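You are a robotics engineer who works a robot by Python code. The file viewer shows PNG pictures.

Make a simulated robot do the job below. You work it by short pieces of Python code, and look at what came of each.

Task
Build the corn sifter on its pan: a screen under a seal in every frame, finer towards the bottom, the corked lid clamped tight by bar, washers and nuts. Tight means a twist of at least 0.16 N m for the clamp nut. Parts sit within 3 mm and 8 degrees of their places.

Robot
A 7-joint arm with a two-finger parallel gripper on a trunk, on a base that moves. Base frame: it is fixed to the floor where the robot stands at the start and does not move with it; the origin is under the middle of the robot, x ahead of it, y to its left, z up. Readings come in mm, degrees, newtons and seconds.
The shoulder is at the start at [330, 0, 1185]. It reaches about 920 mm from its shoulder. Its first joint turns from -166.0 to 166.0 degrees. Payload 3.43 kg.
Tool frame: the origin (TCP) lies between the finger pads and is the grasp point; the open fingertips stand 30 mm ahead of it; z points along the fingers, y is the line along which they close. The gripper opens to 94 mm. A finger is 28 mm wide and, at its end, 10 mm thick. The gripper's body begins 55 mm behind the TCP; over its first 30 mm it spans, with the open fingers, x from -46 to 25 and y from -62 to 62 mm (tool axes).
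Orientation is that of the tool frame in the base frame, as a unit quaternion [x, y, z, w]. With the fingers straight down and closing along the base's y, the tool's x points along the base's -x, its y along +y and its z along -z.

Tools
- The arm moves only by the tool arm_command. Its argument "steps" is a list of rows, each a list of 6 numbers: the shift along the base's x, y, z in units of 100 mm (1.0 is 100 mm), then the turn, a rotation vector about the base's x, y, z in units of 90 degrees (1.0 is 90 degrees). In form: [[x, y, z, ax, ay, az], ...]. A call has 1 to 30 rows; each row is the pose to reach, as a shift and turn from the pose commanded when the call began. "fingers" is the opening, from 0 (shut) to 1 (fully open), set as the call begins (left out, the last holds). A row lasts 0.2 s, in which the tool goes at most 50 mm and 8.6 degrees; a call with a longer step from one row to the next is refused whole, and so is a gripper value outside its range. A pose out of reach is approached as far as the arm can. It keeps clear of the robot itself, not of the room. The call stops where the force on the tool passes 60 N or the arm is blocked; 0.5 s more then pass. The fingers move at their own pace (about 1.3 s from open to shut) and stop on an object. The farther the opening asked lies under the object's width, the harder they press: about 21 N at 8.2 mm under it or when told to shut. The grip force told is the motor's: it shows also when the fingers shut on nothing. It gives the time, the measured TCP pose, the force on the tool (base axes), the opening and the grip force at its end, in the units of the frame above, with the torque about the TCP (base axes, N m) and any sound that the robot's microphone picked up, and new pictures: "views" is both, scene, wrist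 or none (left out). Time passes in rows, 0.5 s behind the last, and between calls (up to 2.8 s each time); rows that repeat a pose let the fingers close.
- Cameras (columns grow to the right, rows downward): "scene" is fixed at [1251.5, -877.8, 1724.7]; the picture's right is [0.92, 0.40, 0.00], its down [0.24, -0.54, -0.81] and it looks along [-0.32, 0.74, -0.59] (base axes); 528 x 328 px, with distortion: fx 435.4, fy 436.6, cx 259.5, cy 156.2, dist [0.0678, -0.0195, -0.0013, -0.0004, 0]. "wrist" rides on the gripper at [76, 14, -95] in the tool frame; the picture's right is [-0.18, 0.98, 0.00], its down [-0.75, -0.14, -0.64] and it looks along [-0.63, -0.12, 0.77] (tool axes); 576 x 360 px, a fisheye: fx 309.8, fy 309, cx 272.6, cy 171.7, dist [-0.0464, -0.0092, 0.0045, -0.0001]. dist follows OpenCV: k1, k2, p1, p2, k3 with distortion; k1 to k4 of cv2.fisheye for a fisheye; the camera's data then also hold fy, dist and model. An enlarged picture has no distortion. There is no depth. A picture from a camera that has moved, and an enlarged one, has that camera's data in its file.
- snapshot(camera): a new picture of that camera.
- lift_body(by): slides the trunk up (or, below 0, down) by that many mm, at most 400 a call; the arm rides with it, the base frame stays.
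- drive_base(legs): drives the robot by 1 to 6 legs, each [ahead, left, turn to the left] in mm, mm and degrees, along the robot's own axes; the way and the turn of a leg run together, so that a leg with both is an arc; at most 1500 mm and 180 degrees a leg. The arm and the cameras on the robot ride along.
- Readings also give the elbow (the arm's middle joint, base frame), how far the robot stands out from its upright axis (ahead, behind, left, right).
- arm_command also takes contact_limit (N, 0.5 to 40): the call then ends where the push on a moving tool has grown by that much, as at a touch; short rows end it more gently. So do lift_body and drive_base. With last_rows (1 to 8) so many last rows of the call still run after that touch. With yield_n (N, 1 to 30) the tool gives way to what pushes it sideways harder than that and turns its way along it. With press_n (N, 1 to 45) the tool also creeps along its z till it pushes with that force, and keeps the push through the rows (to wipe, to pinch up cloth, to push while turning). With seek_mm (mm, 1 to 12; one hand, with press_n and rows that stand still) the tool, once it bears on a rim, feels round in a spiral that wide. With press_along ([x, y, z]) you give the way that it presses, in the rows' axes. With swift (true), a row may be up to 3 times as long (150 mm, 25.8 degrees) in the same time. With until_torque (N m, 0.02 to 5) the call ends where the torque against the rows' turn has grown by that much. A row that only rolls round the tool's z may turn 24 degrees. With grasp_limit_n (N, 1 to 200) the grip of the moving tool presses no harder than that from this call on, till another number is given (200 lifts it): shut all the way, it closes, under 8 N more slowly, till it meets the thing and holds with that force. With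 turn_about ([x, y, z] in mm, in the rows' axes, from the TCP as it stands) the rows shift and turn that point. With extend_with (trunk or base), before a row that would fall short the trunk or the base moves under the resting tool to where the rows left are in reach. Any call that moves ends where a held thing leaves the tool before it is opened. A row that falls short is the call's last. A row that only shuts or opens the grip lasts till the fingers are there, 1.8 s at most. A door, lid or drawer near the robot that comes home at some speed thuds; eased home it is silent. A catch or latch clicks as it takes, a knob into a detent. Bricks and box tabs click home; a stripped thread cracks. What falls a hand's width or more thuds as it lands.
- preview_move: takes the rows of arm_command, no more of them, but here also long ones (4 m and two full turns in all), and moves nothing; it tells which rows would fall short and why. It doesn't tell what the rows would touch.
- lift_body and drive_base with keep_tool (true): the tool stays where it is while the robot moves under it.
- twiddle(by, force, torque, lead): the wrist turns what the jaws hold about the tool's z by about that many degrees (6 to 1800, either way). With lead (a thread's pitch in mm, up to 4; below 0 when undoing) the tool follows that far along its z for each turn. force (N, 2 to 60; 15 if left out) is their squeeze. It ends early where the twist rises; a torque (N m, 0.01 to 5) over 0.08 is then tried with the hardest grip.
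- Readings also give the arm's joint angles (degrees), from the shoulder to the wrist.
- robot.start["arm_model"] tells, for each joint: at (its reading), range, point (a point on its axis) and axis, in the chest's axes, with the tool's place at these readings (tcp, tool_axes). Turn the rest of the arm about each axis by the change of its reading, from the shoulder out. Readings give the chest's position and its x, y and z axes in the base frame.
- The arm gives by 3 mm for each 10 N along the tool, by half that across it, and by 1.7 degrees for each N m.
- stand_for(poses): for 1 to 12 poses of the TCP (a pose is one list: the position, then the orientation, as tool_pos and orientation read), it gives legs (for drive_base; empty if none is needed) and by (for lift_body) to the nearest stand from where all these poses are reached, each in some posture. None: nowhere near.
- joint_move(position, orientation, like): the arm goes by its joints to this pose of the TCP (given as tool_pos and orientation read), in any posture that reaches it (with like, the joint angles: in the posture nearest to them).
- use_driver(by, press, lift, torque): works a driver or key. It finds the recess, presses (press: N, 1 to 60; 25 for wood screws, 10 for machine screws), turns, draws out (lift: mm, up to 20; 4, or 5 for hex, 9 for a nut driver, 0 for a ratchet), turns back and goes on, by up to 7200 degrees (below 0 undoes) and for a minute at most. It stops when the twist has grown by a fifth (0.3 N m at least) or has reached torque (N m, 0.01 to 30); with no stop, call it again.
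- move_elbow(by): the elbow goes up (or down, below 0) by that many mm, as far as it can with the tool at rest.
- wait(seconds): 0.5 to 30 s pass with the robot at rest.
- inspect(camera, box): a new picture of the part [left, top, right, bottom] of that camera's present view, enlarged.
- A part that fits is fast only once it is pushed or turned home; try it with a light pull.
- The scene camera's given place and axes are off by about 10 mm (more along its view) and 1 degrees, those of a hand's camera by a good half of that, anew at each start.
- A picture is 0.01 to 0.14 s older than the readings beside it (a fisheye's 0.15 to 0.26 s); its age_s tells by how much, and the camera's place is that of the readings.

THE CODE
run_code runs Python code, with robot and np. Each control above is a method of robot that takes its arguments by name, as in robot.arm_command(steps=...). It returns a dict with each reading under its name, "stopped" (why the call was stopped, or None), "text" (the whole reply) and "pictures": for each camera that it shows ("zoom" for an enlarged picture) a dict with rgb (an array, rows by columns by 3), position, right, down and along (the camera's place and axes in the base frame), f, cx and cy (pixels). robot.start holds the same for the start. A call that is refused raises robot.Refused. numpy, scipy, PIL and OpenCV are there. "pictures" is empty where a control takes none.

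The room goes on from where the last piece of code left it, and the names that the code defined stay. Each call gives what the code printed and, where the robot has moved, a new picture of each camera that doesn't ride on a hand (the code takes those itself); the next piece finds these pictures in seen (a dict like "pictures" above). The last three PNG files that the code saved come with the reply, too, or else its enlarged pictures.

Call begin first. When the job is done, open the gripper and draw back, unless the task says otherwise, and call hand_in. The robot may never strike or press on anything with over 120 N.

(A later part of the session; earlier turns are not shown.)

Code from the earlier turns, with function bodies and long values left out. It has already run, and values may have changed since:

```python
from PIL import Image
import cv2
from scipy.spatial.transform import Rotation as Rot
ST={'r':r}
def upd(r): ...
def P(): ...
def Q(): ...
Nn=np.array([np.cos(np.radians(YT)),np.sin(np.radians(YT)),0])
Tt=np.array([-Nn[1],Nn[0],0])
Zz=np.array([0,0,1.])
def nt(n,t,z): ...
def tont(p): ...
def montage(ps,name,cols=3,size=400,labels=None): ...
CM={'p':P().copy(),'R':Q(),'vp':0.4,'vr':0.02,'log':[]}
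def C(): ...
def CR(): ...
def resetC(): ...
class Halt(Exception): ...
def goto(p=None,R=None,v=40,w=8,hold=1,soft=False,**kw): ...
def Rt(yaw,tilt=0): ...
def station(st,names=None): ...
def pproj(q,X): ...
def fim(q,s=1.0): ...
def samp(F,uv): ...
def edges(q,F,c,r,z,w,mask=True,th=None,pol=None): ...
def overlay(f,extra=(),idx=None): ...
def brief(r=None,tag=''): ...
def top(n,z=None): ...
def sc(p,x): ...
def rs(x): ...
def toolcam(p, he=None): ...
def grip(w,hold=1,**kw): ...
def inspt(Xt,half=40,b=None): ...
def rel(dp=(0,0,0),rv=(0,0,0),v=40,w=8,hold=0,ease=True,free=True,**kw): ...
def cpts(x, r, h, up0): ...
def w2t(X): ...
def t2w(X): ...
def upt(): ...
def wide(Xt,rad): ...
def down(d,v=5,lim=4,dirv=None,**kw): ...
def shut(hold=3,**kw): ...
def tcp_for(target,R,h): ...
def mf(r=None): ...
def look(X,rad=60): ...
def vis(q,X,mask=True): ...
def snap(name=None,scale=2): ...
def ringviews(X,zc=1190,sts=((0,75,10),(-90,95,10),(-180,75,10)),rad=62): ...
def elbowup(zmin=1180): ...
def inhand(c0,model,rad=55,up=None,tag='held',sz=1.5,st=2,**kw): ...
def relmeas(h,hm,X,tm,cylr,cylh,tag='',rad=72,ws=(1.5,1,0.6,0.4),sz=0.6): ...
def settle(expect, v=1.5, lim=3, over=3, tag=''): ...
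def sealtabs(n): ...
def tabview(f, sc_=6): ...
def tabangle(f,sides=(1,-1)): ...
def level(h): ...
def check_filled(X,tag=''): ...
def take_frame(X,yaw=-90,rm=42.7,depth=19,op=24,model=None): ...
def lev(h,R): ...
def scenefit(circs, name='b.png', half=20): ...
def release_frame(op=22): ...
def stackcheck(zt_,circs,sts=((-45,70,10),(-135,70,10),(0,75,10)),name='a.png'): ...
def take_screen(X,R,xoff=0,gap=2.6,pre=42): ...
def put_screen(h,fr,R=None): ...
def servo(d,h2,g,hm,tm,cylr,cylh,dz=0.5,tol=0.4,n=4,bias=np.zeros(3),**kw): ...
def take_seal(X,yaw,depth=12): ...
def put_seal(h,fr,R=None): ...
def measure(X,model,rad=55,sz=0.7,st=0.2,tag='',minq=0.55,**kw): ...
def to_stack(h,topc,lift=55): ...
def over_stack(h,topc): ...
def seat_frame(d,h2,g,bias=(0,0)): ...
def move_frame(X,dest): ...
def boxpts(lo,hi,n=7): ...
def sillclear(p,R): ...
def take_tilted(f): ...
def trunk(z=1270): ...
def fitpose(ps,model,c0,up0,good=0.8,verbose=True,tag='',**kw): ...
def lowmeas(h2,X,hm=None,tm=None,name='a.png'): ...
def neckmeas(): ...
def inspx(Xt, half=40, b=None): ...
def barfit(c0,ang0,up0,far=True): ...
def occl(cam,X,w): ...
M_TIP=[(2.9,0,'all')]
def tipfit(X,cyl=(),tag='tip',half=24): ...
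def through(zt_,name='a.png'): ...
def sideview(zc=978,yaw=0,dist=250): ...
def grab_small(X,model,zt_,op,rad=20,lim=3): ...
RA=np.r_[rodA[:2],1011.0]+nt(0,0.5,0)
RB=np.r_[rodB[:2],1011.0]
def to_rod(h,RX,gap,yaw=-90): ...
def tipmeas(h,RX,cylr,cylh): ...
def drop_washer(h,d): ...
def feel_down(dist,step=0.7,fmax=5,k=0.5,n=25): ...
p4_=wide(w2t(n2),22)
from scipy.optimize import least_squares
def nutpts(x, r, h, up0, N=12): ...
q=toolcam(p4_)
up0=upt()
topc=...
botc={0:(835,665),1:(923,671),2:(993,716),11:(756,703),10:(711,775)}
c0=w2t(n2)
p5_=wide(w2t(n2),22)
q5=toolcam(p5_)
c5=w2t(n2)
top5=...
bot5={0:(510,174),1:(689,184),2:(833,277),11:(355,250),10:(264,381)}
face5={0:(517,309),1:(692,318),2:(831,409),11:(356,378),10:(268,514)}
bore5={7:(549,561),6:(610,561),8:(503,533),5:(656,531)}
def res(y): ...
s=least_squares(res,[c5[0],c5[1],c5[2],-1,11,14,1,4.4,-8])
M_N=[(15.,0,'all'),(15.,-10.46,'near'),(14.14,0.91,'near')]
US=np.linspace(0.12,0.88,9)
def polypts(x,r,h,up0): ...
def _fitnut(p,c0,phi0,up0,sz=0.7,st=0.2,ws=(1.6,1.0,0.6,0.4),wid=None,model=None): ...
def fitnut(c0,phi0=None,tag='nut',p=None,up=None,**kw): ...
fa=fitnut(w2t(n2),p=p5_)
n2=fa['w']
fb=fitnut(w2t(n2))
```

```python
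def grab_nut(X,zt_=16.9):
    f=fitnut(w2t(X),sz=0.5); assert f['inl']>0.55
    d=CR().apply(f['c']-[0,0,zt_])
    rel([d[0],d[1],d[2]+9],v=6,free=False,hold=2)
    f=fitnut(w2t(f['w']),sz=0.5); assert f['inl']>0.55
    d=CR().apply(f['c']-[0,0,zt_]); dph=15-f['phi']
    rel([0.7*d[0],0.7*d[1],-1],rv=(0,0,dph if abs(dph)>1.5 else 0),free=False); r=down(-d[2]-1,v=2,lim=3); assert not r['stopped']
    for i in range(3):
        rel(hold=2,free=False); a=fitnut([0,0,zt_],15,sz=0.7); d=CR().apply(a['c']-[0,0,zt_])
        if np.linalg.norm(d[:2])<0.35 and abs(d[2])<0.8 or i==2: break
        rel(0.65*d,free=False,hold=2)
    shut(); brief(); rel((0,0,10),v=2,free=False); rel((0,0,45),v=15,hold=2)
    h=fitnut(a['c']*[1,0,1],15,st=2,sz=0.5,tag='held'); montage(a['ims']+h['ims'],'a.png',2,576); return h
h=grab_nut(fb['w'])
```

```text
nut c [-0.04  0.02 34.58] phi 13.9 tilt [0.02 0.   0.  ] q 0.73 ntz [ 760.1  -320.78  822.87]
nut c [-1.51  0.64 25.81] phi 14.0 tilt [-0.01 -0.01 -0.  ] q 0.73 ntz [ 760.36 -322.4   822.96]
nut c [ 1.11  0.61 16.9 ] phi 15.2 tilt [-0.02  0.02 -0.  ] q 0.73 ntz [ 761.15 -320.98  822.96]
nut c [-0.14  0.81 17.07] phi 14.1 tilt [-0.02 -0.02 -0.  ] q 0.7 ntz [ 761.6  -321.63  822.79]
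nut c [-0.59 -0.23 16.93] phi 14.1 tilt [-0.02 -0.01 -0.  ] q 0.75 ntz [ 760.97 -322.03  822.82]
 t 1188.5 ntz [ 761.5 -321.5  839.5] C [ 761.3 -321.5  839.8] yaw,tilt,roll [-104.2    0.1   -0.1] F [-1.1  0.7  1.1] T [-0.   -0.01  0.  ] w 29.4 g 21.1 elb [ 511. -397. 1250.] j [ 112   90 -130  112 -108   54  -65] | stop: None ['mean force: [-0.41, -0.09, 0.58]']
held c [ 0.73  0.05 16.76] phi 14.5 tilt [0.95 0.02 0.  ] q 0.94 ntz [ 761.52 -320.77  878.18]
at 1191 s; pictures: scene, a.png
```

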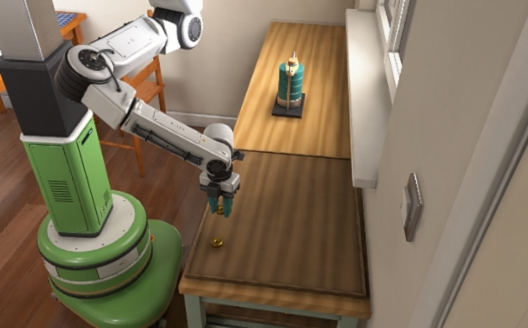

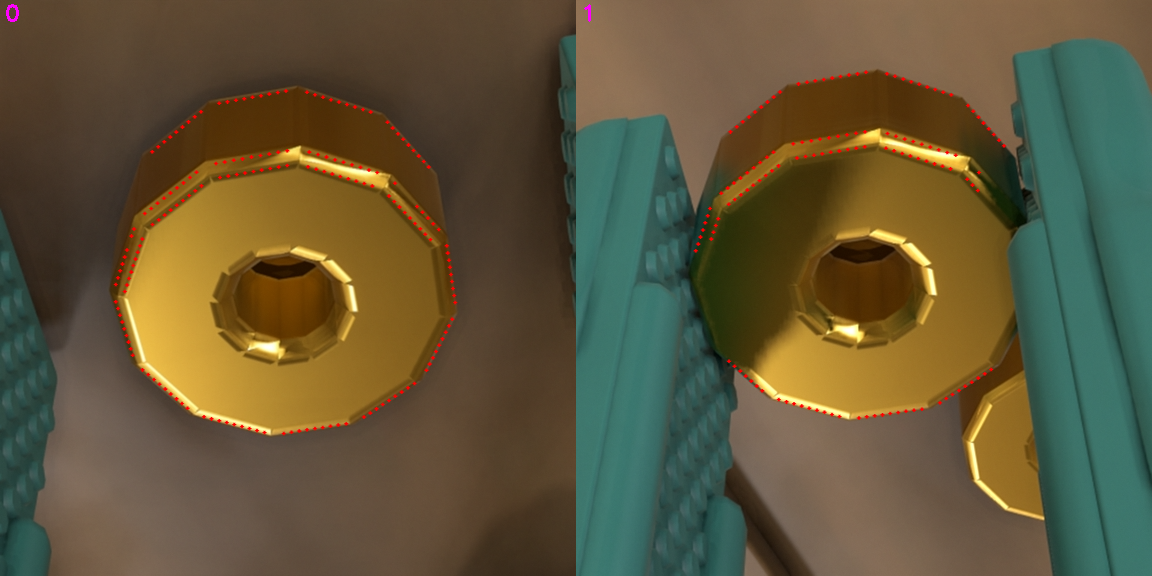

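```python
RA[2]=RB[2]=1010.0
c=tont(C()); goto(nt(c[0],c[1],940),v=20); goto(nt(850,-200,960),Rt(-90),v=30)
to_rod(h,RA,58)
goto(tcp_for(RA+[0,0,58],Rt(0),h['c']),Rt(0),w=8); goto(tcp_for(RA+[0,0,58],Rt(60),h['c']),Rt(60),w=8,hold=2); brief()
print([l for l in ST['r']['text'].split('\n') if 'allow' in l])
h=fitnut(h['c'],15,st=2,sz=0.5,tag='held')
d,f=tipmeas(h,RA,15.2,(-11.5,1))
montage(h['ims']+f['ims'],'a.png',2,576); print(tont(f['w']))
```

```text
t 1201.5 ntz [ 891.4  338.9 1083.1] C [ 891.6  338.3 1084.4] yaw,tilt,roll [-89.8  -0.    0.3] F [ 0.7 -0.3 -0.5] T [ 0.02 -0.03 -0.01] w 29.4 g 20.6 elb [ 955.   18. 1338.] j [  2 101 -99  96 -80  80   6] | stop: None ['mean force: [0.01, -0.12, -0.72]']
 t 1206.9 ntz [ 892.   340.3 1084.6] C [ 892.1  339.6 1084.7] yaw,tilt,roll [59.7  0.1 -0.1] F [-0.7  0.4 -0.6] T [0.02 0.   0.  ] w 29.4 g 20.7 elb [ 960.   15. 1311.] j [   2   96  -94   95  -85   86 -143] | stop: None ['mean force: [-0.36, 0.42, -0.42]']
["joints allow a turn about the tool's z of: [320.0, -30.0]"]
held c [ 0.74  0.05 16.5 ] phi 14.5 tilt [ 0.62 -2.05 -0.  ] q 0.79 ntz [ 891.69  339.02 1068.23]
tip c [ 1.21  0.6  74.67] moved [ 0.36  0.7  -0.06] dtilt 0.0 q 0.94 tries 0
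tip-held [ -0.74  -0.14 -58.18]
[ 890.95628414  338.88215306 1010.05623174]
at 1208 s; pictures: scene, a.png
```

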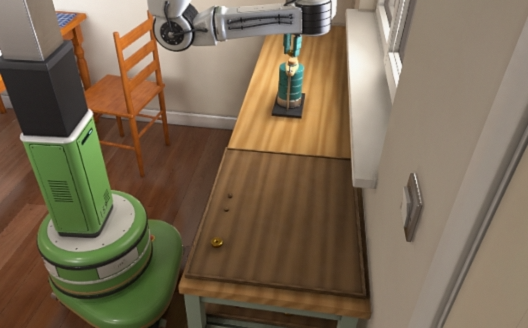

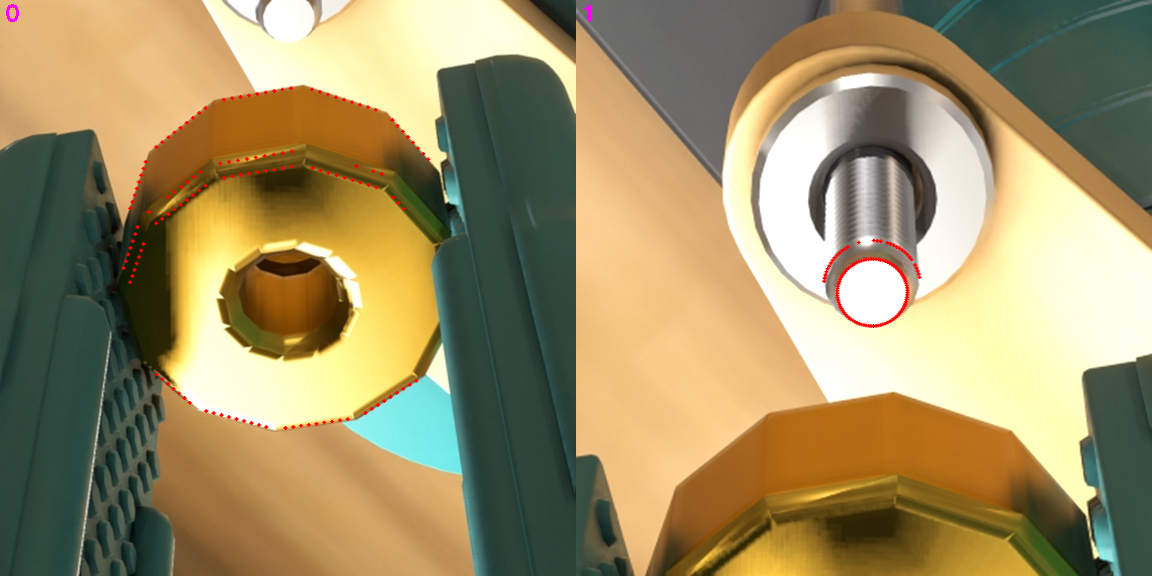

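```python
rel([0.6*d[0],0.6*d[1],-39],v=6,free=False,hold=3); brief()
F0=mf(rel(hold=8,free=False)); print('F0',F0.round(2))
def probe(n,step=0.8,fstop=3):
    for i in range(n):
        r=rel((0,0,-step),free=False,hold=5); F=mf(r)-F0
        print(tont(C()).round(2),tont(P()).round(1),F.round(2),tont(np.array(r['ft_torque'])).round(2))
        if np.linalg.norm(F)>fstop: break
    return F
F=probe(14)
pa=wide(h['c']+[0,0,10],35); hb=fitnut(h['c'],15,st=2,sz=0.5,tag='held')
montage([pa['rgb']]+hb['ims'],'a.png',2,576)
```

```text
t 1209.9 ntz [ 890.7  339.5 1046.4] C [ 891.7  339.6 1045.7] yaw,tilt,roll [59.6  0.1 -0.1] F [-0.9  0.4 -1. ] T [-0.02  0.01  0.  ] w 29.4 g 20.9 elb [ 963.   20. 1289.] j [   2   93  -96   95  -88   83 -142] | stop: None ['mean force: [-0.11, -0.16, -0.61]']
F0 [-0.03 -0.06 -0.6 ]
[ 891.67  339.56 1044.93] [ 891.5  340.  1046.3] [ 0.18  0.02 -0.14] [0.02 0.01 0.  ]
[ 891.67  339.56 1044.13] [ 890.9  339.  1043.9] [ 0.   -0.02 -0.09] [ 0.01 -0.01  0.01]
[ 891.67  339.56 1043.33] [ 892.3  338.7 1042.9] [-0.13  0.06 -0.31] [-0.01  0.02  0.  ]
[ 891.67  339.56 1042.53] [ 892.5  339.9 1043. ] [ 0.19 -0.06  0.01] [0. 0. 0.]
[ 891.67  339.56 1041.73] [ 892.5  339.9 1043. ] [-0.04 -0.01  0.  ] [-0.03  0.01 -0.03]
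[ 891.67  339.56 1040.93] [ 889.8  339.8 1041.7] [1.4  1.64 2.16] [ 0.07 -0.07  0.01]
held c [ 0.81  0.07 16.22] phi 13.7 tilt [ 0.71 -2.03 -0.  ] q 0.78 ntz [ 891.19  338.89 1024.71]
at 1220 s; pictures: scene, a.png
```

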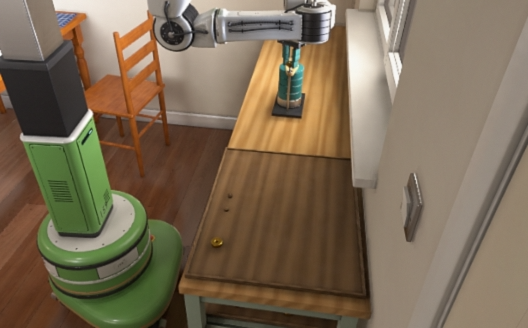

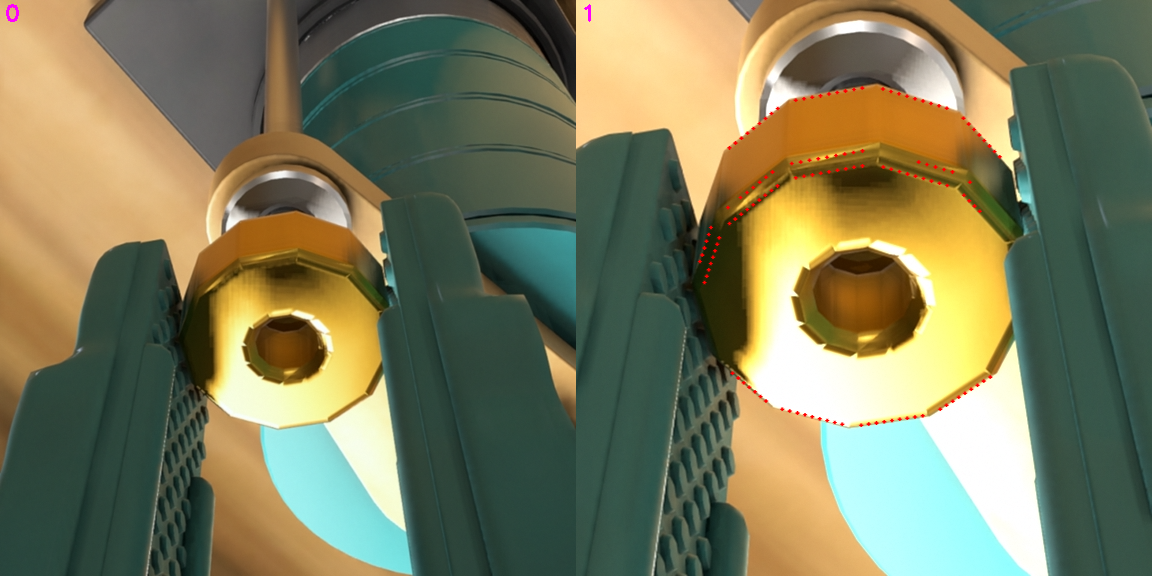

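```python
def seat(n=14,fz=3.0,F=None):
    if F is None: F=mf(rel(hold=6,free=False))-F0
    for i in range(n):
        lat=F[:2]; L=np.linalg.norm(lat); s=np.zeros(2)
        if L>0.5: s=lat/L*min(0.5,0.2+0.2*L)
        dz=-0.5 if F[2]<fz-1 else (-0.25 if F[2]<fz else (0.3 if F[2]>fz+3 else 0))
        if L<=0.5 and dz==0: return True
        r=rel(s[0]*Nn+s[1]*Tt+[0,0,dz],free=False,hold=6); F=mf(r)-F0
        print(tont(C()).round(2),tont(P()).round(1),F.round(2),tont(np.array(r['ft_torque'])).round(2))
    return False
print(seat(F=F))
pa=wide(h['c']+[0,0,10],35); hb=fitnut(h['c'],15,st=2,sz=0.5,tag='held')
montage([pa['rgb']]+hb['ims'],'a.png',2,576)
```

```text
[ 891.99  339.94 1040.68] [ 892.6  339.7 1041.9] [-0.02  0.4   0.41] [ 0.05 -0.    0.01]
[ 891.99  339.94 1040.18] [ 892.6  339.7 1041.9] [-0.04  0.07 -0.03] [ 0.01  0.03 -0.03]
[ 891.99  339.94 1039.68] [ 891.1  340.5 1039.2] [-0.02  0.45  0.18] [-0.01  0.01 -0.04]
[ 891.99  339.94 1039.18] [ 891.3  339.8 1039.4] [ 0.07  0.28 -0.1 ] [ 0.01  0.01 -0.04]
[ 891.99  339.94 1038.68] [ 891.3  339.8 1039.4] [ 0.28 -0.25 -0.05] [-0.    0.03  0.  ]
[ 891.99  339.94 1038.18] [ 892.8  339.7 1039.3] [ 0.01 -0.01  0.06] [-0.03  0.02  0.  ]
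[ 891.99  339.94 1037.68] [ 889.7  338.7 1037.8] [-0.14  0.28 -0.09] [-0.03  0.01  0.  ]
[ 891.99  339.94 1037.18] [ 892.   340.9 1037. ] [0.86 1.36 0.49] [ 0.04 -0.    0.  ]
[ 892.26  340.36 1036.68] [ 891.9  341.  1037. ] [ 1.94  1.32 -0.1 ] [ 0.07 -0.04  0.02]
[ 892.68  340.64 1036.18] [ 891.1  339.9 1036.5] [ 0.11  0.15 -0.42] [ 0.   -0.02  0.02]
[ 892.68  340.64 1035.68] [ 891.6  339.9 1036.9] [-0.03 -0.03  0.07] [ 0.   -0.02  0.01]
[ 892.68  340.64 1035.18] [ 893.   340.4 1035.8] [0.02 0.11 0.14] [ 0.01  0.02 -0.02]
[ 892.68  340.64 1034.68] [ 893.1  340.4 1035.8] [0.03 0.06 0.12] [-0.04  0.01 -0.02]
[ 892.68  340.64 1034.18] [ 893.2  340.4 1035.3] [-0.19 -0.65 -0.01] [-0.03 -0.   -0.01]
False
held c [ 0.84  0.09 16.19] phi 13.3 tilt [ 0.61 -2.15 -0.  ] q 0.73 ntz [ 892.18  339.96 1017.99]
at 1241 s; pictures: scene, a.png
```

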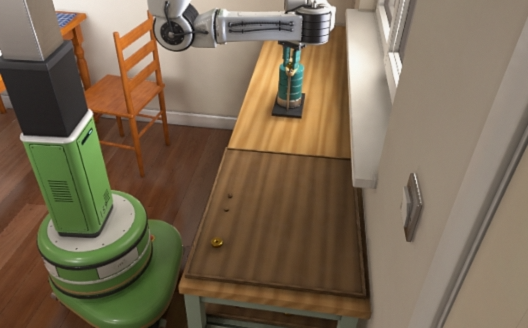

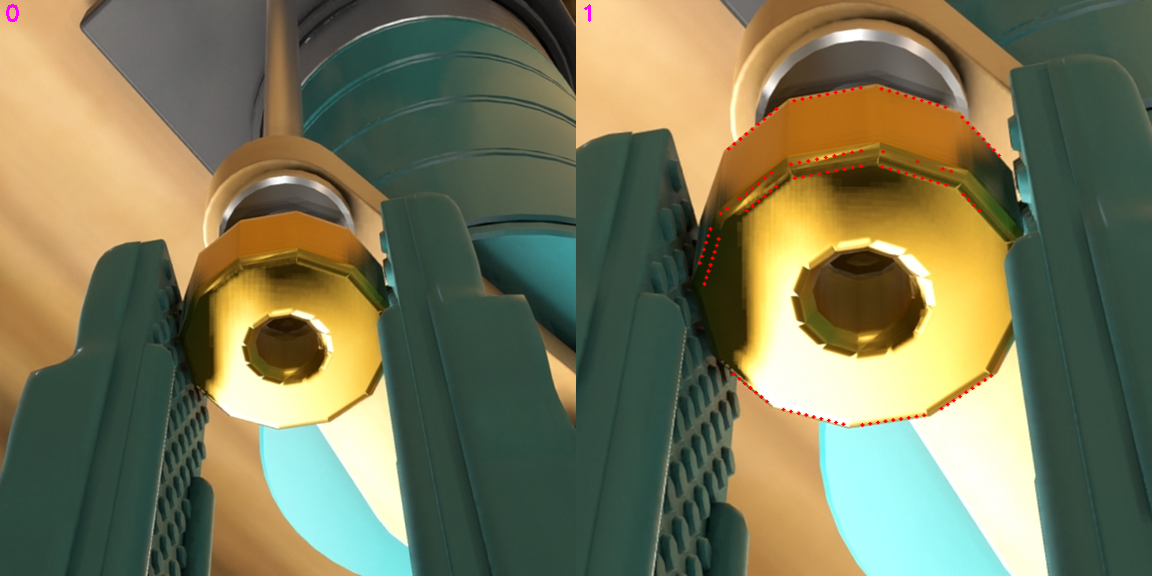

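```python
print(seat(n=16))
pa=wide(h['c']+[0,0,10],35); hb=fitnut(h['c'],15,st=2,sz=0.5,tag='held')
montage([pa['rgb']]+hb['ims'],'a.png',2,576); print(ST['r']['text'])
```

```text
[ 892.4   340.4  1033.68] [ 893.2  340.1 1034.4] [-0.42 -0.13  0.28] [ 0.01  0.02 -0.02]
[ 892.4   340.4  1033.18] [ 892.6  341.1 1033.5] [ 0.17 -0.08 -0.23] [ 0.02 -0.01 -0.03]
[ 892.4   340.4  1032.68] [ 891.7  341.7 1031.9] [-0.2   0.06 -0.18] [ 0.03 -0.01 -0.03]
[ 892.4   340.4  1032.18] [ 891.7  341.7 1031.9] [ 0.14  0.2  -0.17] [-0.02  0.01 -0.02]
[ 892.4   340.4  1031.68] [ 891.9  340.3 1031.9] [ 0.08  0.1  -0.05] [0.01 0.02 0.01]
[ 892.4   340.4  1031.18] [ 891.9  340.3 1031.9] [-0.07 -0.07 -0.16] [ 0.   -0.03  0.01]
[ 892.4   340.4  1030.68] [ 892.6  340.  1030.3] [-0.13 -0.06 -0.16] [ 0.01 -0.01  0.02]
[ 892.4   340.4  1030.18] [ 892.6  340.  1030.3] [ 0.12  0.25 -0.17] [-0.01 -0.01  0.  ]
[ 892.4   340.4  1029.68] [ 892.2  339.7 1030.5] [ 0.17  0.05 -0.13] [-0.    0.03  0.02]
[ 892.4   340.4  1029.18] [ 891.6  339.8 1031.2] [0.57 1.8  0.46] [ 0.07 -0.02  0.  ]
[ 892.56  340.88 1028.68] [ 892.7  340.1 1029.8] [ 0.01  0.28 -0.16] [ 0.01  0.01 -0.01]
[ 892.56  340.88 1028.18] [ 891.9  341.4 1027.7] [-0.77  0.43 -0.81] [0.02 0.04 0.02]
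[ 892.23  341.06 1027.68] [ 891.9  341.4 1027.7] [-0.9  -0.09  1.52] [ 0.04 -0.01  0.03]
[ 891.85  341.02 1027.18] [ 891.8  341.4 1027.7] [2.63 0.26 1.91] [0.03 0.   0.03]
[ 892.35  341.07 1026.68] [ 891.9  341.4 1027.7] [ 0.44 -0.37  1.85] [ 0.01  0.01 -0.04]
[ 892.59  340.87 1026.18] [ 891.9  341.4 1027.7] [-0.65 -0.51  1.57] [-0.03  0.07  0.01]
False
held c [ 0.86  0.09 16.39] phi 13.5 tilt [ 1.   -2.01 -0.  ] q 0.74 ntz [ 892.07  340.17 1009.79]
time: 1266.1
tool_pos: [768.2, 567.3, 1027.7]
orientation: [-0.61, 0.793, 0.0, -0.001]
force: [-0.6, -1.6, 1.3]
mean force: [-0.5, -0.73, 0.97]
ft_torque: [-0.05, 0.06, 0.01]
grip_width: 29.4
grip_force: 20.8
joint angles: [1.6, 91.3, -97.9, 94.8, -89.2, 82.1, -142.3]
elbow: [920.0, 276.5, 1277.7]
joints allow a turn about the tool's z of: [310.0, -30.0]
trunk travel left (down, up): [-471.0, 139.0]
robot x, y, heading: [269.7, 13.9, 19.9]
stands out: [787.0, 450.0, 398.0, 335.0]
chest position: [581.7, 126.8, 1274.8]
chest axes: [[0.9403, 0.3404, -0.0002], [-0.3404, 0.9403, -0.0001], [0.0001, 0.0001, 1.0]]
stops so far: 2
at 1266 s; pictures: scene, a.png
```

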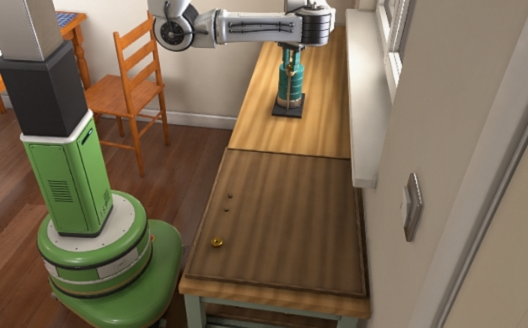

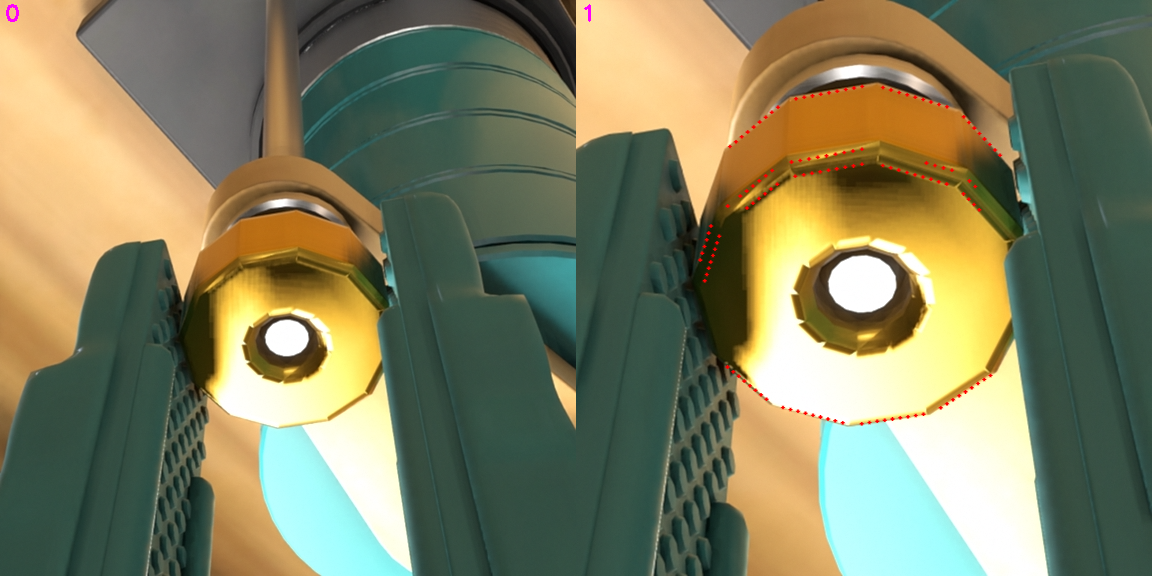

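```python
def tq(r): return float(np.array(r['ft_torque'])[2])
def turn(deg,lead=0.,c=(0,0,0),step=6,hold=4,**kw):
    # clockwise from above for deg>0, about the vertical through tool point c
    n=max(1,int(np.ceil(abs(deg)/step))); cw=CR().apply([c[0],c[1],0]); rows=[]
    for i in range(1,n+1):
        a=deg*i/n; Rr=Rot.from_rotvec([0,0,-a],degrees=True); dp=cw-Rr.apply(cw)-[0,0,lead*a/360]
        rows.append([float(v) for v in np.r_[dp/100,0,0,-a/90]])
    rows+=[rows[-1]]*hold; R0=CR()
    r=upd(robot.arm_command(steps=rows,**kw))
    if r['stopped']: resetC()
    else: CM['p']=CM['p']+dp; CM['R']=Rr*CM['R']
    went=-(Q()*R0.inv()).as_rotvec(degrees=True)[2]
    print('turned',round(went,1),'C',tont(C()).round(2),'P',tont(P()).round(1),'F',(mf(r)-F0).round(2) if not r['stopped'] else tont(np.array(r['force'])).round(1),'T',tont(np.array(r['ft_torque'])).round(2),'w',r['grip_width'],'stop',r['stopped'],[l for l in r['text'].split('\n') if 'sound' in l or 'hear' in l])
    return r
def tipin(c):
    p=inspt(c,26); f=fitpose(p,M_TIP,np.array(c)+[0,0,TIPH[0]],upt(),sz=5,st=0.1,ws=(1.5,0.8,0.4,0.25),tag='tip',good=0); return f
r=rel((0,0,-0.7),free=False,hold=6); print(tont(P()).round(1),(mf(r)-F0).round(2))
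cN=np.array([0.8,0.08,16.6]); ims=[inspt(cN,26)['rgb']]
for i in range(3):
    r=turn(90,lead=1.25,c=cN,until_torque=0.2); ims.append(inspt(cN,26)['rgb'])
    if r['stopped']: break
montage(ims,'a.png',2,576)
```

```text
[ 891.9  341.4 1027.7] [-0.42 -0.92  4.28]
turned 90.0 C [ 892.77  339.74 1025.17] P [ 892.8  339.5 1027.8] F [-1.17 -3.83  7.09] T [-0.    0.03  0.  ] w 29.4 stop None []
turned 90.0 C [ 891.65  339.56 1024.85] P [ 890.4  338.8 1027.4] F [-3.31 -4.12  4.02] T [-0.08  0.01  0.02] w 29.4 stop None []
turned 89.7 C [ 891.46  340.68 1024.54] P [ 890.9  339.1 1026.3] F [-2.92 -2.2   3.95] T [-0.01  0.    0.03] w 29.4 stop None []
at 1279 s; pictures: scene, a.png
```

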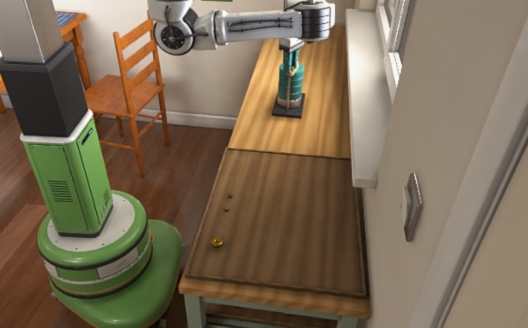

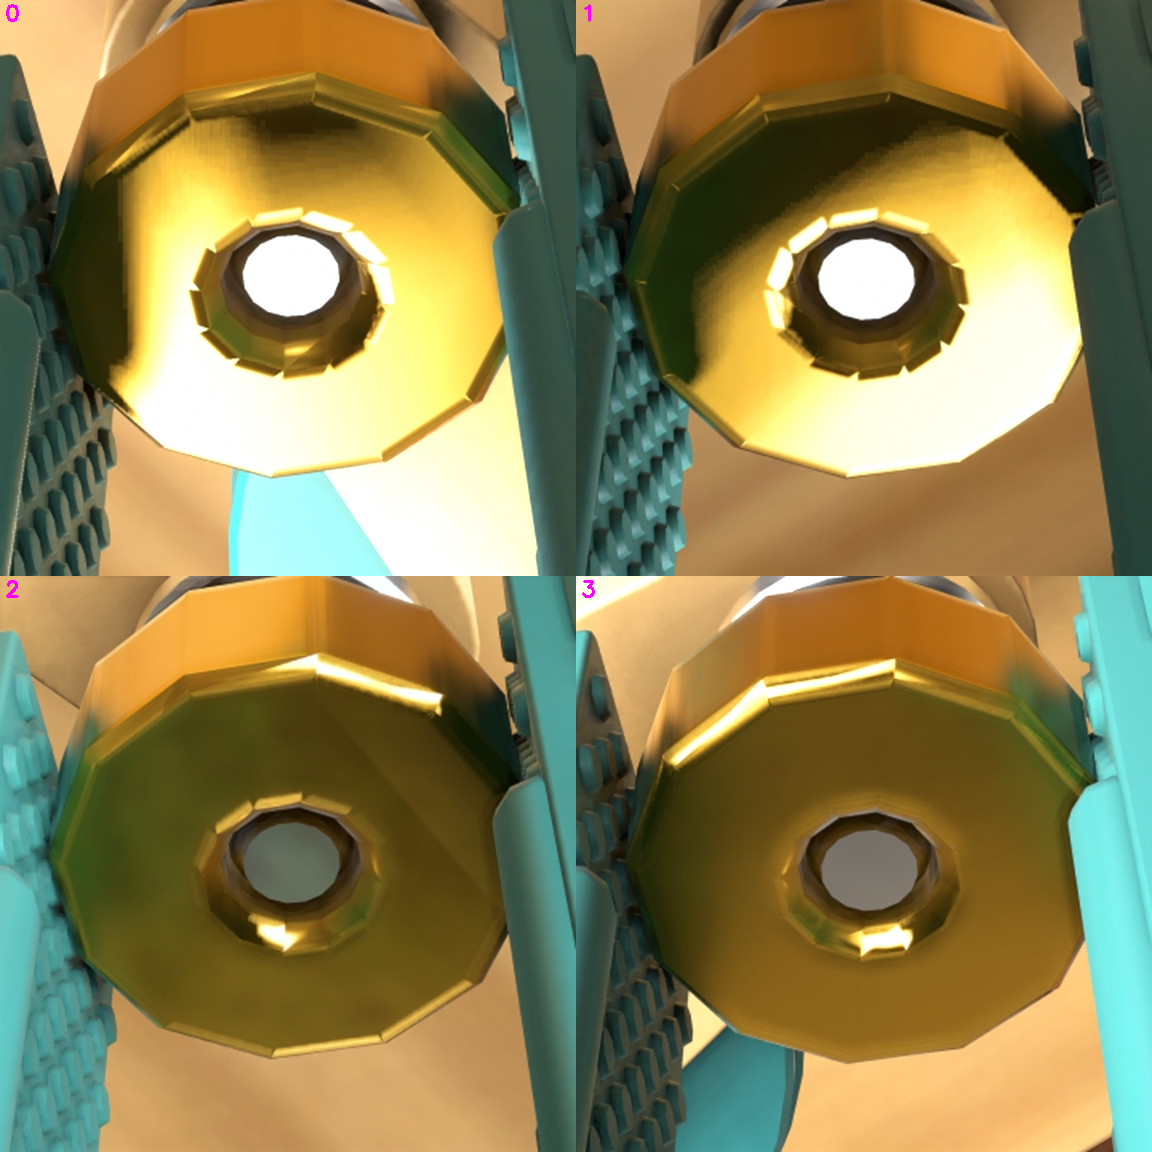

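```python
r=rel(-0.6*Nn-0.5*Tt+[0,0,1.2],free=False,hold=6); print(tont(C()).round(1),tont(P()).round(1),(mf(r)-F0).round(2))
for i in range(3):
    r=rel([0,0,0.7],free=False,hold=6); F=mf(r)-F0; print(tont(C()).round(1),tont(P()).round(1),F.round(2))
    if F[2]<-2: break
pa=inspt(cN,26)
r=rel([0,0,-0.8],free=False,hold=6); print(tont(C()).round(1),tont(P()).round(1),(mf(r)-F0).round(2))
montage([ims[-1],pa['rgb']],'a.png',2,576)
```

```text
[ 890.9  340.2 1025.7] [ 890.9  339.1 1026.3] [-1.33 -0.64  1.71]
[ 890.9  340.2 1026.4] [ 890.9  339.1 1026.3] [-1.37 -0.42  1.86]
[ 890.9  340.2 1027.1] [ 890.9  339.1 1026.3] [-1.12 -0.66 -1.56]
[ 890.9  340.2 1027.8] [ 890.9  339.1 1026.4] [-1.6  -0.73 -4.27]
[ 890.9  340.2 1027. ] [ 890.9  339.1 1026.3] [-1.29 -1.03 -1.29]
at 1287 s; pictures: scene, a.png
```

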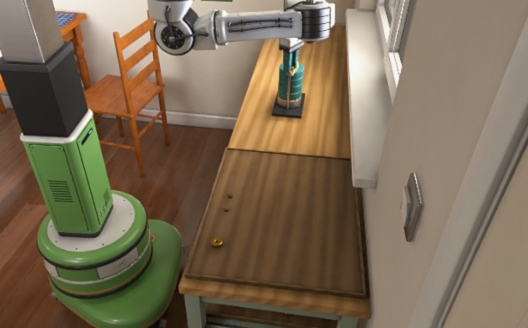

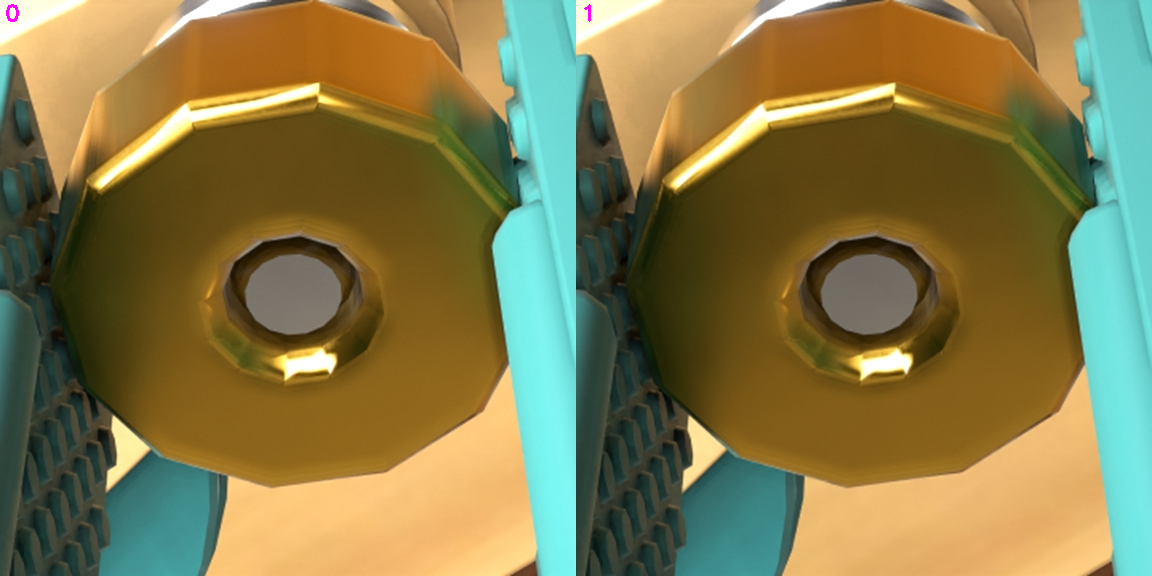

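```python
def yaw(): 
    x=tont(CR().apply([1.,0,0])); return (np.degrees(np.arctan2(-x[1],-x[0]))+260)%360-260
def windback(y1,op=39):
    grip(op,hold=3)
    while y1-yaw()>0.5:
        a=min(120,y1-yaw()); n=int(np.ceil(a/12)); rows=[[0,0,0,0,0,float(a*(i+1)/n/90)] for i in range(n)]; rows+=[rows[-1]]
        r=upd(robot.arm_command(steps=rows)); 
        if r['stopped']: resetC(); raise Halt(r['stopped'])
        CM['R']=Rot.from_rotvec([0,0,a],degrees=True)*CM['R']
def recentre(zt_=16.9):
    c=np.array([0,0,zt_])
    for i in range(4):
        rel(hold=2,free=False); a=fitnut(c,sz=0.5); d=CR().apply(a['c']-[0,0,zt_]); c=a['c']*[0.5,0.5,1]
        if a['inl']<0.5: montage(a['ims'],'a.png',1,576); raise Halt('poor nut fit')
        dph=15-a['phi']; d[2]=0
        if (np.linalg.norm(d)<0.4 and abs(dph)<2) or i==3: break
        rel(0.6*d,rv=(0,0,dph if abs(dph)>=2 else 0),free=False,hold=1)
    return a
print(yaw())
rel([0,0,-0.4],free=False)
windback(60); brief(); a=recentre(16.6); montage(a['ims'],'a.png',1,576); print(yaw())
```

```text
-210.0637152831414
 t 1294.7 ntz [ 891.1  341.4 1026.9] C [ 890.9  340.2 1026.6] yaw,tilt,roll [60.4  0.1 -0.2] F [-0.1 -0.7  0.6] T [ 0.01 -0.01 -0.02] w 39.2 g 0.0 elb [ 963.   17. 1275.] j [   2   92  -98   95  -88   82 -143] | stop: None 
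nut c [ 0.23 -0.57 16.15] phi 16.3 tilt [-0.02  0.   -0.  ] q 0.73 ntz [ 891.23  339.7  1010.49]
nut c [ 0.38 -0.57 16.  ] phi 16.2 tilt [-0.02  0.02 -0.  ] q 0.76 ntz [ 891.38  339.28 1010.64]
nut c [-0.59 -0.39 16.1 ] phi 16.2 tilt [-0.01  0.   -0.  ] q 0.76 ntz [ 891.9   339.84 1010.54]
nut c [-0.04  0.19 15.92] phi 16.4 tilt [-0.02  0.02 -0.  ] q 0.75 ntz [ 891.5   339.84 1010.72]
60.0
at 1300 s; pictures: scene, a.png
```

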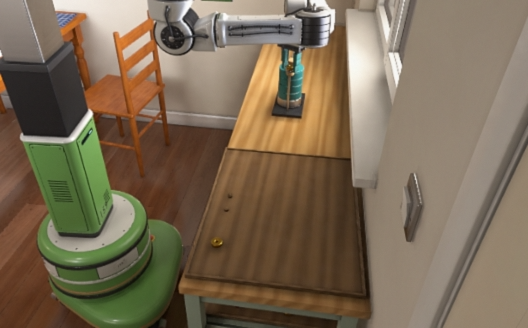

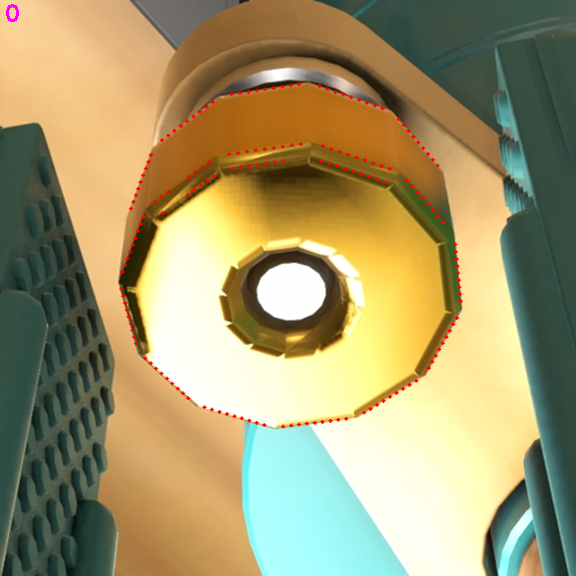

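```python
F0=mf(rel(hold=6,free=False)); print('F0',F0.round(2))
def stroke(n=3,lead=1.25,ut=0.08):
    r=shut(hold=5); print('shut',r['grip_width'],(mf(r)-F0).round(2),tont(np.array(r['ft_torque'])).round(2))
    for i in range(n):
        r=turn(90,lead=lead,until_torque=ut)
        if r['stopped']: return r
        F=mf(r)-F0; s=np.clip(F*[0.12,0.12,0.15],-0.5,0.5)*(np.abs(F)>1.5)
        if np.any(s): rel(s[0]*Nn+s[1]*Tt+s[2]*Zz,free=False)
    return r
im0=inspt([0,0,16],26)['rgb']
r=stroke()
im1=inspt([0,0,16],26)['rgb']
if not r['stopped']:
    windback(60); a=recentre(16); im2=inspt([0,0,16],26)['rgb']
    montage([im0,im1,im2]+a['ims'],'a.png',2,576)
else: print(r['text']); montage([im0,im1],'a.png',2,576)
```

```text
F0 [-0.01 -0.04 -0.02]
shut 28.1 [-1.16 -0.76  0.27] [-0.06 -0.02 -0.01]
turned 90.2 C [ 891.65  339.71 1026.33] P [ 892.8  337.9 1025.9] F [-0.51 -0.19 -0.37] T [ 0.01 -0.02  0.  ] w 28.3 stop None []
turned 90.1 C [ 891.65  339.71 1026.02] P [ 891.1  338.4 1025.8] F [-3.65 -1.91  0.23] T [-0.03 -0.04  0.01] w 28.3 stop None []
turned 89.9 C [ 891.21  339.48 1025.7 ] P [ 890.6  339.1 1025.5] F [-1.51 -0.41  0.02] T [ 0.01 -0.   -0.04] w 28.3 stop None []
nut c [-0.38 -0.76 16.2 ] phi 13.1 tilt [-0.    0.01  0.  ] q 0.8 ntz [ 891.87  339.43 1009.5 ]
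nut c [-0.72  0.31 16.5 ] phi 13.0 tilt [-0.    0.01  0.  ] q 0.82 ntz [ 891.63  340.23 1009.2 ]
nut c [-0.77  0.33 16.43] phi 15.3 tilt [-0.02 -0.01 -0.  ] q 0.75 ntz [ 891.66  340.75 1009.28]
nut c [-0.01 -0.88 16.41] phi 14.9 tilt [-0.    0.02  0.  ] q 0.8 ntz [ 892.42  340.01 1009.29]
at 1329 s; pictures: scene, a.png
```

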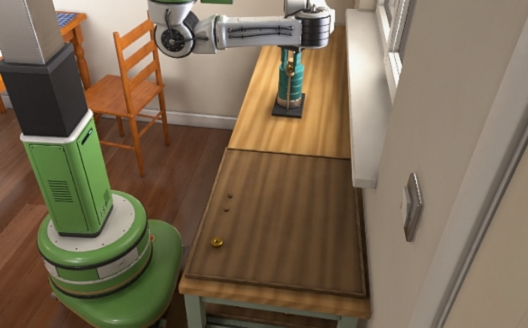

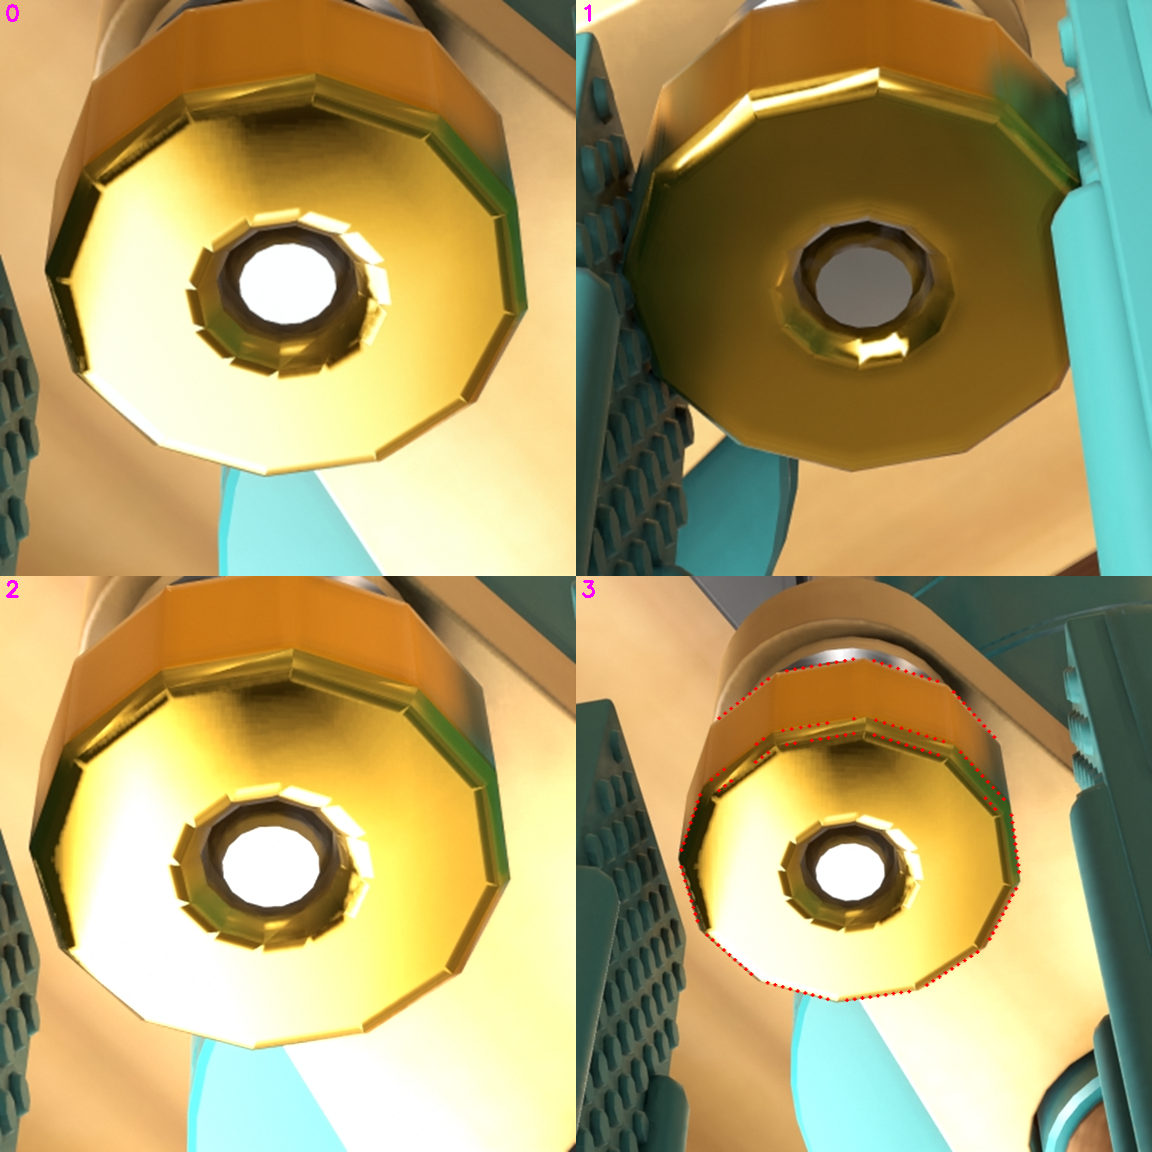

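```python
def recentre(zt_=16.4,tol=0.6,n=3):
    c=np.array([0,0,zt_])
    for i in range(n):
        rel(hold=2,free=False); a=fitnut(c,sz=0.5); d=CR().apply(a['c']-[0,0,zt_]); c=a['c']*[0.5,0.5,1]
        if a['inl']<0.5: montage(a['ims'],'a.png',1,576); raise Halt('poor nut fit')
        dph=15-a['phi']; d[2]=0
        if (np.linalg.norm(d)<tol and abs(dph)<2.5) or i==n-1: break
        rel(0.5*d,rv=(0,0,dph if abs(dph)>=2.5 else 0),free=False,hold=1)
    return a
rel(0.45*CR().apply([0,-0.88,0]),free=False)
ims=[]
for k in range(4):
    r=stroke(); ims.append(inspt([0,0,16],30)['rgb'])
    if r['stopped']: print(r['text']); break
    windback(60); a=recentre()
montage(ims,'a.png',2,576)
```

```text
shut 29.3 [1.46 0.81 0.16] [-0.   -0.08  0.02]
turned 90.3 C [ 891.99  340.24 1025.39] P [ 892.1  338.6 1025.1] F [ 0.1  -3.57  0.15] T [ 0.04 -0.04  0.05] w 29.3 stop None []
turned 89.9 C [ 891.99  339.81 1025.08] P [ 889.8  337.8 1025.2] F [-1.1  -2.13  0.01] T [-0.03 -0.   -0.05] w 29.3 stop None []
turned 90.0 C [ 891.99  339.55 1024.77] P [ 889.7  338.1 1024.9] F [-1.34 -0.19  0.01] T [0.   0.04 0.01] w 29.3 stop None []
nut c [ 0.38  0.21 16.77] phi 13.1 tilt [0.   0.01 0.  ] q 0.79 ntz [ 891.61  339.32 1008.  ]
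shut 27.9 [ 1.36 -0.6   0.04] [-0.02 -0.04  0.  ]
turned 90.0 C [ 891.99  339.55 1024.45] P [ 891.2  338.7 1024.9] F [-1.36 -0.85  0.92] T [-0.02 -0.    0.  ] w 27.9 stop None []
turned 89.9 C [ 891.99  339.55 1024.14] P [ 892.1  340.2 1025.3] F [-1.71 -1.02  0.12] T [-0.01 -0.02 -0.03] w 27.9 stop None []
turned 90.1 C [ 891.78  339.55 1023.83] P [ 892.1  340.5 1025. ] F [-1.06 -0.28  0.07] T [ 0.01 -0.01  0.04] w 27.9 stop None []
nut c [-0.12  0.06 16.79] phi 12.7 tilt [0.01 0.   0.  ] q 0.83 ntz [ 891.78  339.68 1007.04]
shut 29.4 [ 0.19 -0.1   0.11] [-0.01  0.01 -0.01]
turned 89.9 C [ 891.78  339.55 1023.52] P [ 891.8  340.5 1024.2] F [-1.46 -1.07  0.05] T [ 0.01 -0.03 -0.02] w 29.4 stop None []
turned 89.9 C [ 891.78  339.55 1023.2 ] P [ 891.6  340.4 1023.9] F [-1.04 -0.86 -0.27] T [-0.02  0.03  0.  ] w 29.4 stop None []
turned 90.1 C [ 891.78  339.55 1022.89] P [ 891.4  339.5 1023.1] F [-0.84  2.56  0.2 ] T [0.01 0.01 0.06] w 29.4 stop None []
nut c [-0.23 -0.11 17.  ] phi 12.2 tilt [ 0.01 -0.01  0.  ] q 0.81 ntz [ 891.98  340.   1005.89]
nut c [-0.25  0.07 16.96] phi 15.4 tilt [-0. -0. -0.] q 0.71 ntz [ 891.93  340.18 1005.93]
shut 28.2 [-0.53 -0.11  0.03] [ 0.03  0.   -0.01]
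turned 73.3 C [ 891.57  339.17 1022.8 ] P [ 891.6  339.2 1022.8] F [-0.6 -1.4  1.5] T [-0.03 -0.   -0.14] w 28.1 stop stopped in row 14: the torque grew by the amount asked; the commanded pose is now the measured one []
time: 1401.3
tool_pos: [768.5, 565.1, 1022.8]
orientation: [-0.043, 0.999, 0.0, -0.001]
force: [-0.2, -1.5, 1.5]
ft_torque: [-0.03, -0.01, -0.14]
grip_width: 28.1
grip_force: 21.2
joint angles: [1.8, 93.9, -99.1, 95.4, -86.9, 80.5, -72.1]
elbow: [921.1, 279.2, 1278.4]
joints allow a turn about the tool's z of: [250.0, -100.0]
trunk travel left (down, up): [-456.0, 154.0]
robot x, y, heading: [269.7, 13.9, 19.9]
stands out: [788.0, 450.0, 405.0, 335.0]
chest position: [581.3, 125.5, 1260.5]
chest axes: [[0.9403, 0.3405, -0.0002], [-0.3405, 0.9403, 0.0], [0.0002, 0.0001, 1.0]]
stops so far: 2
stopped in row 14: the torque grew by the amount asked; the commanded pose is now the measured one
at 1401 s; pictures: scene, a.png
```

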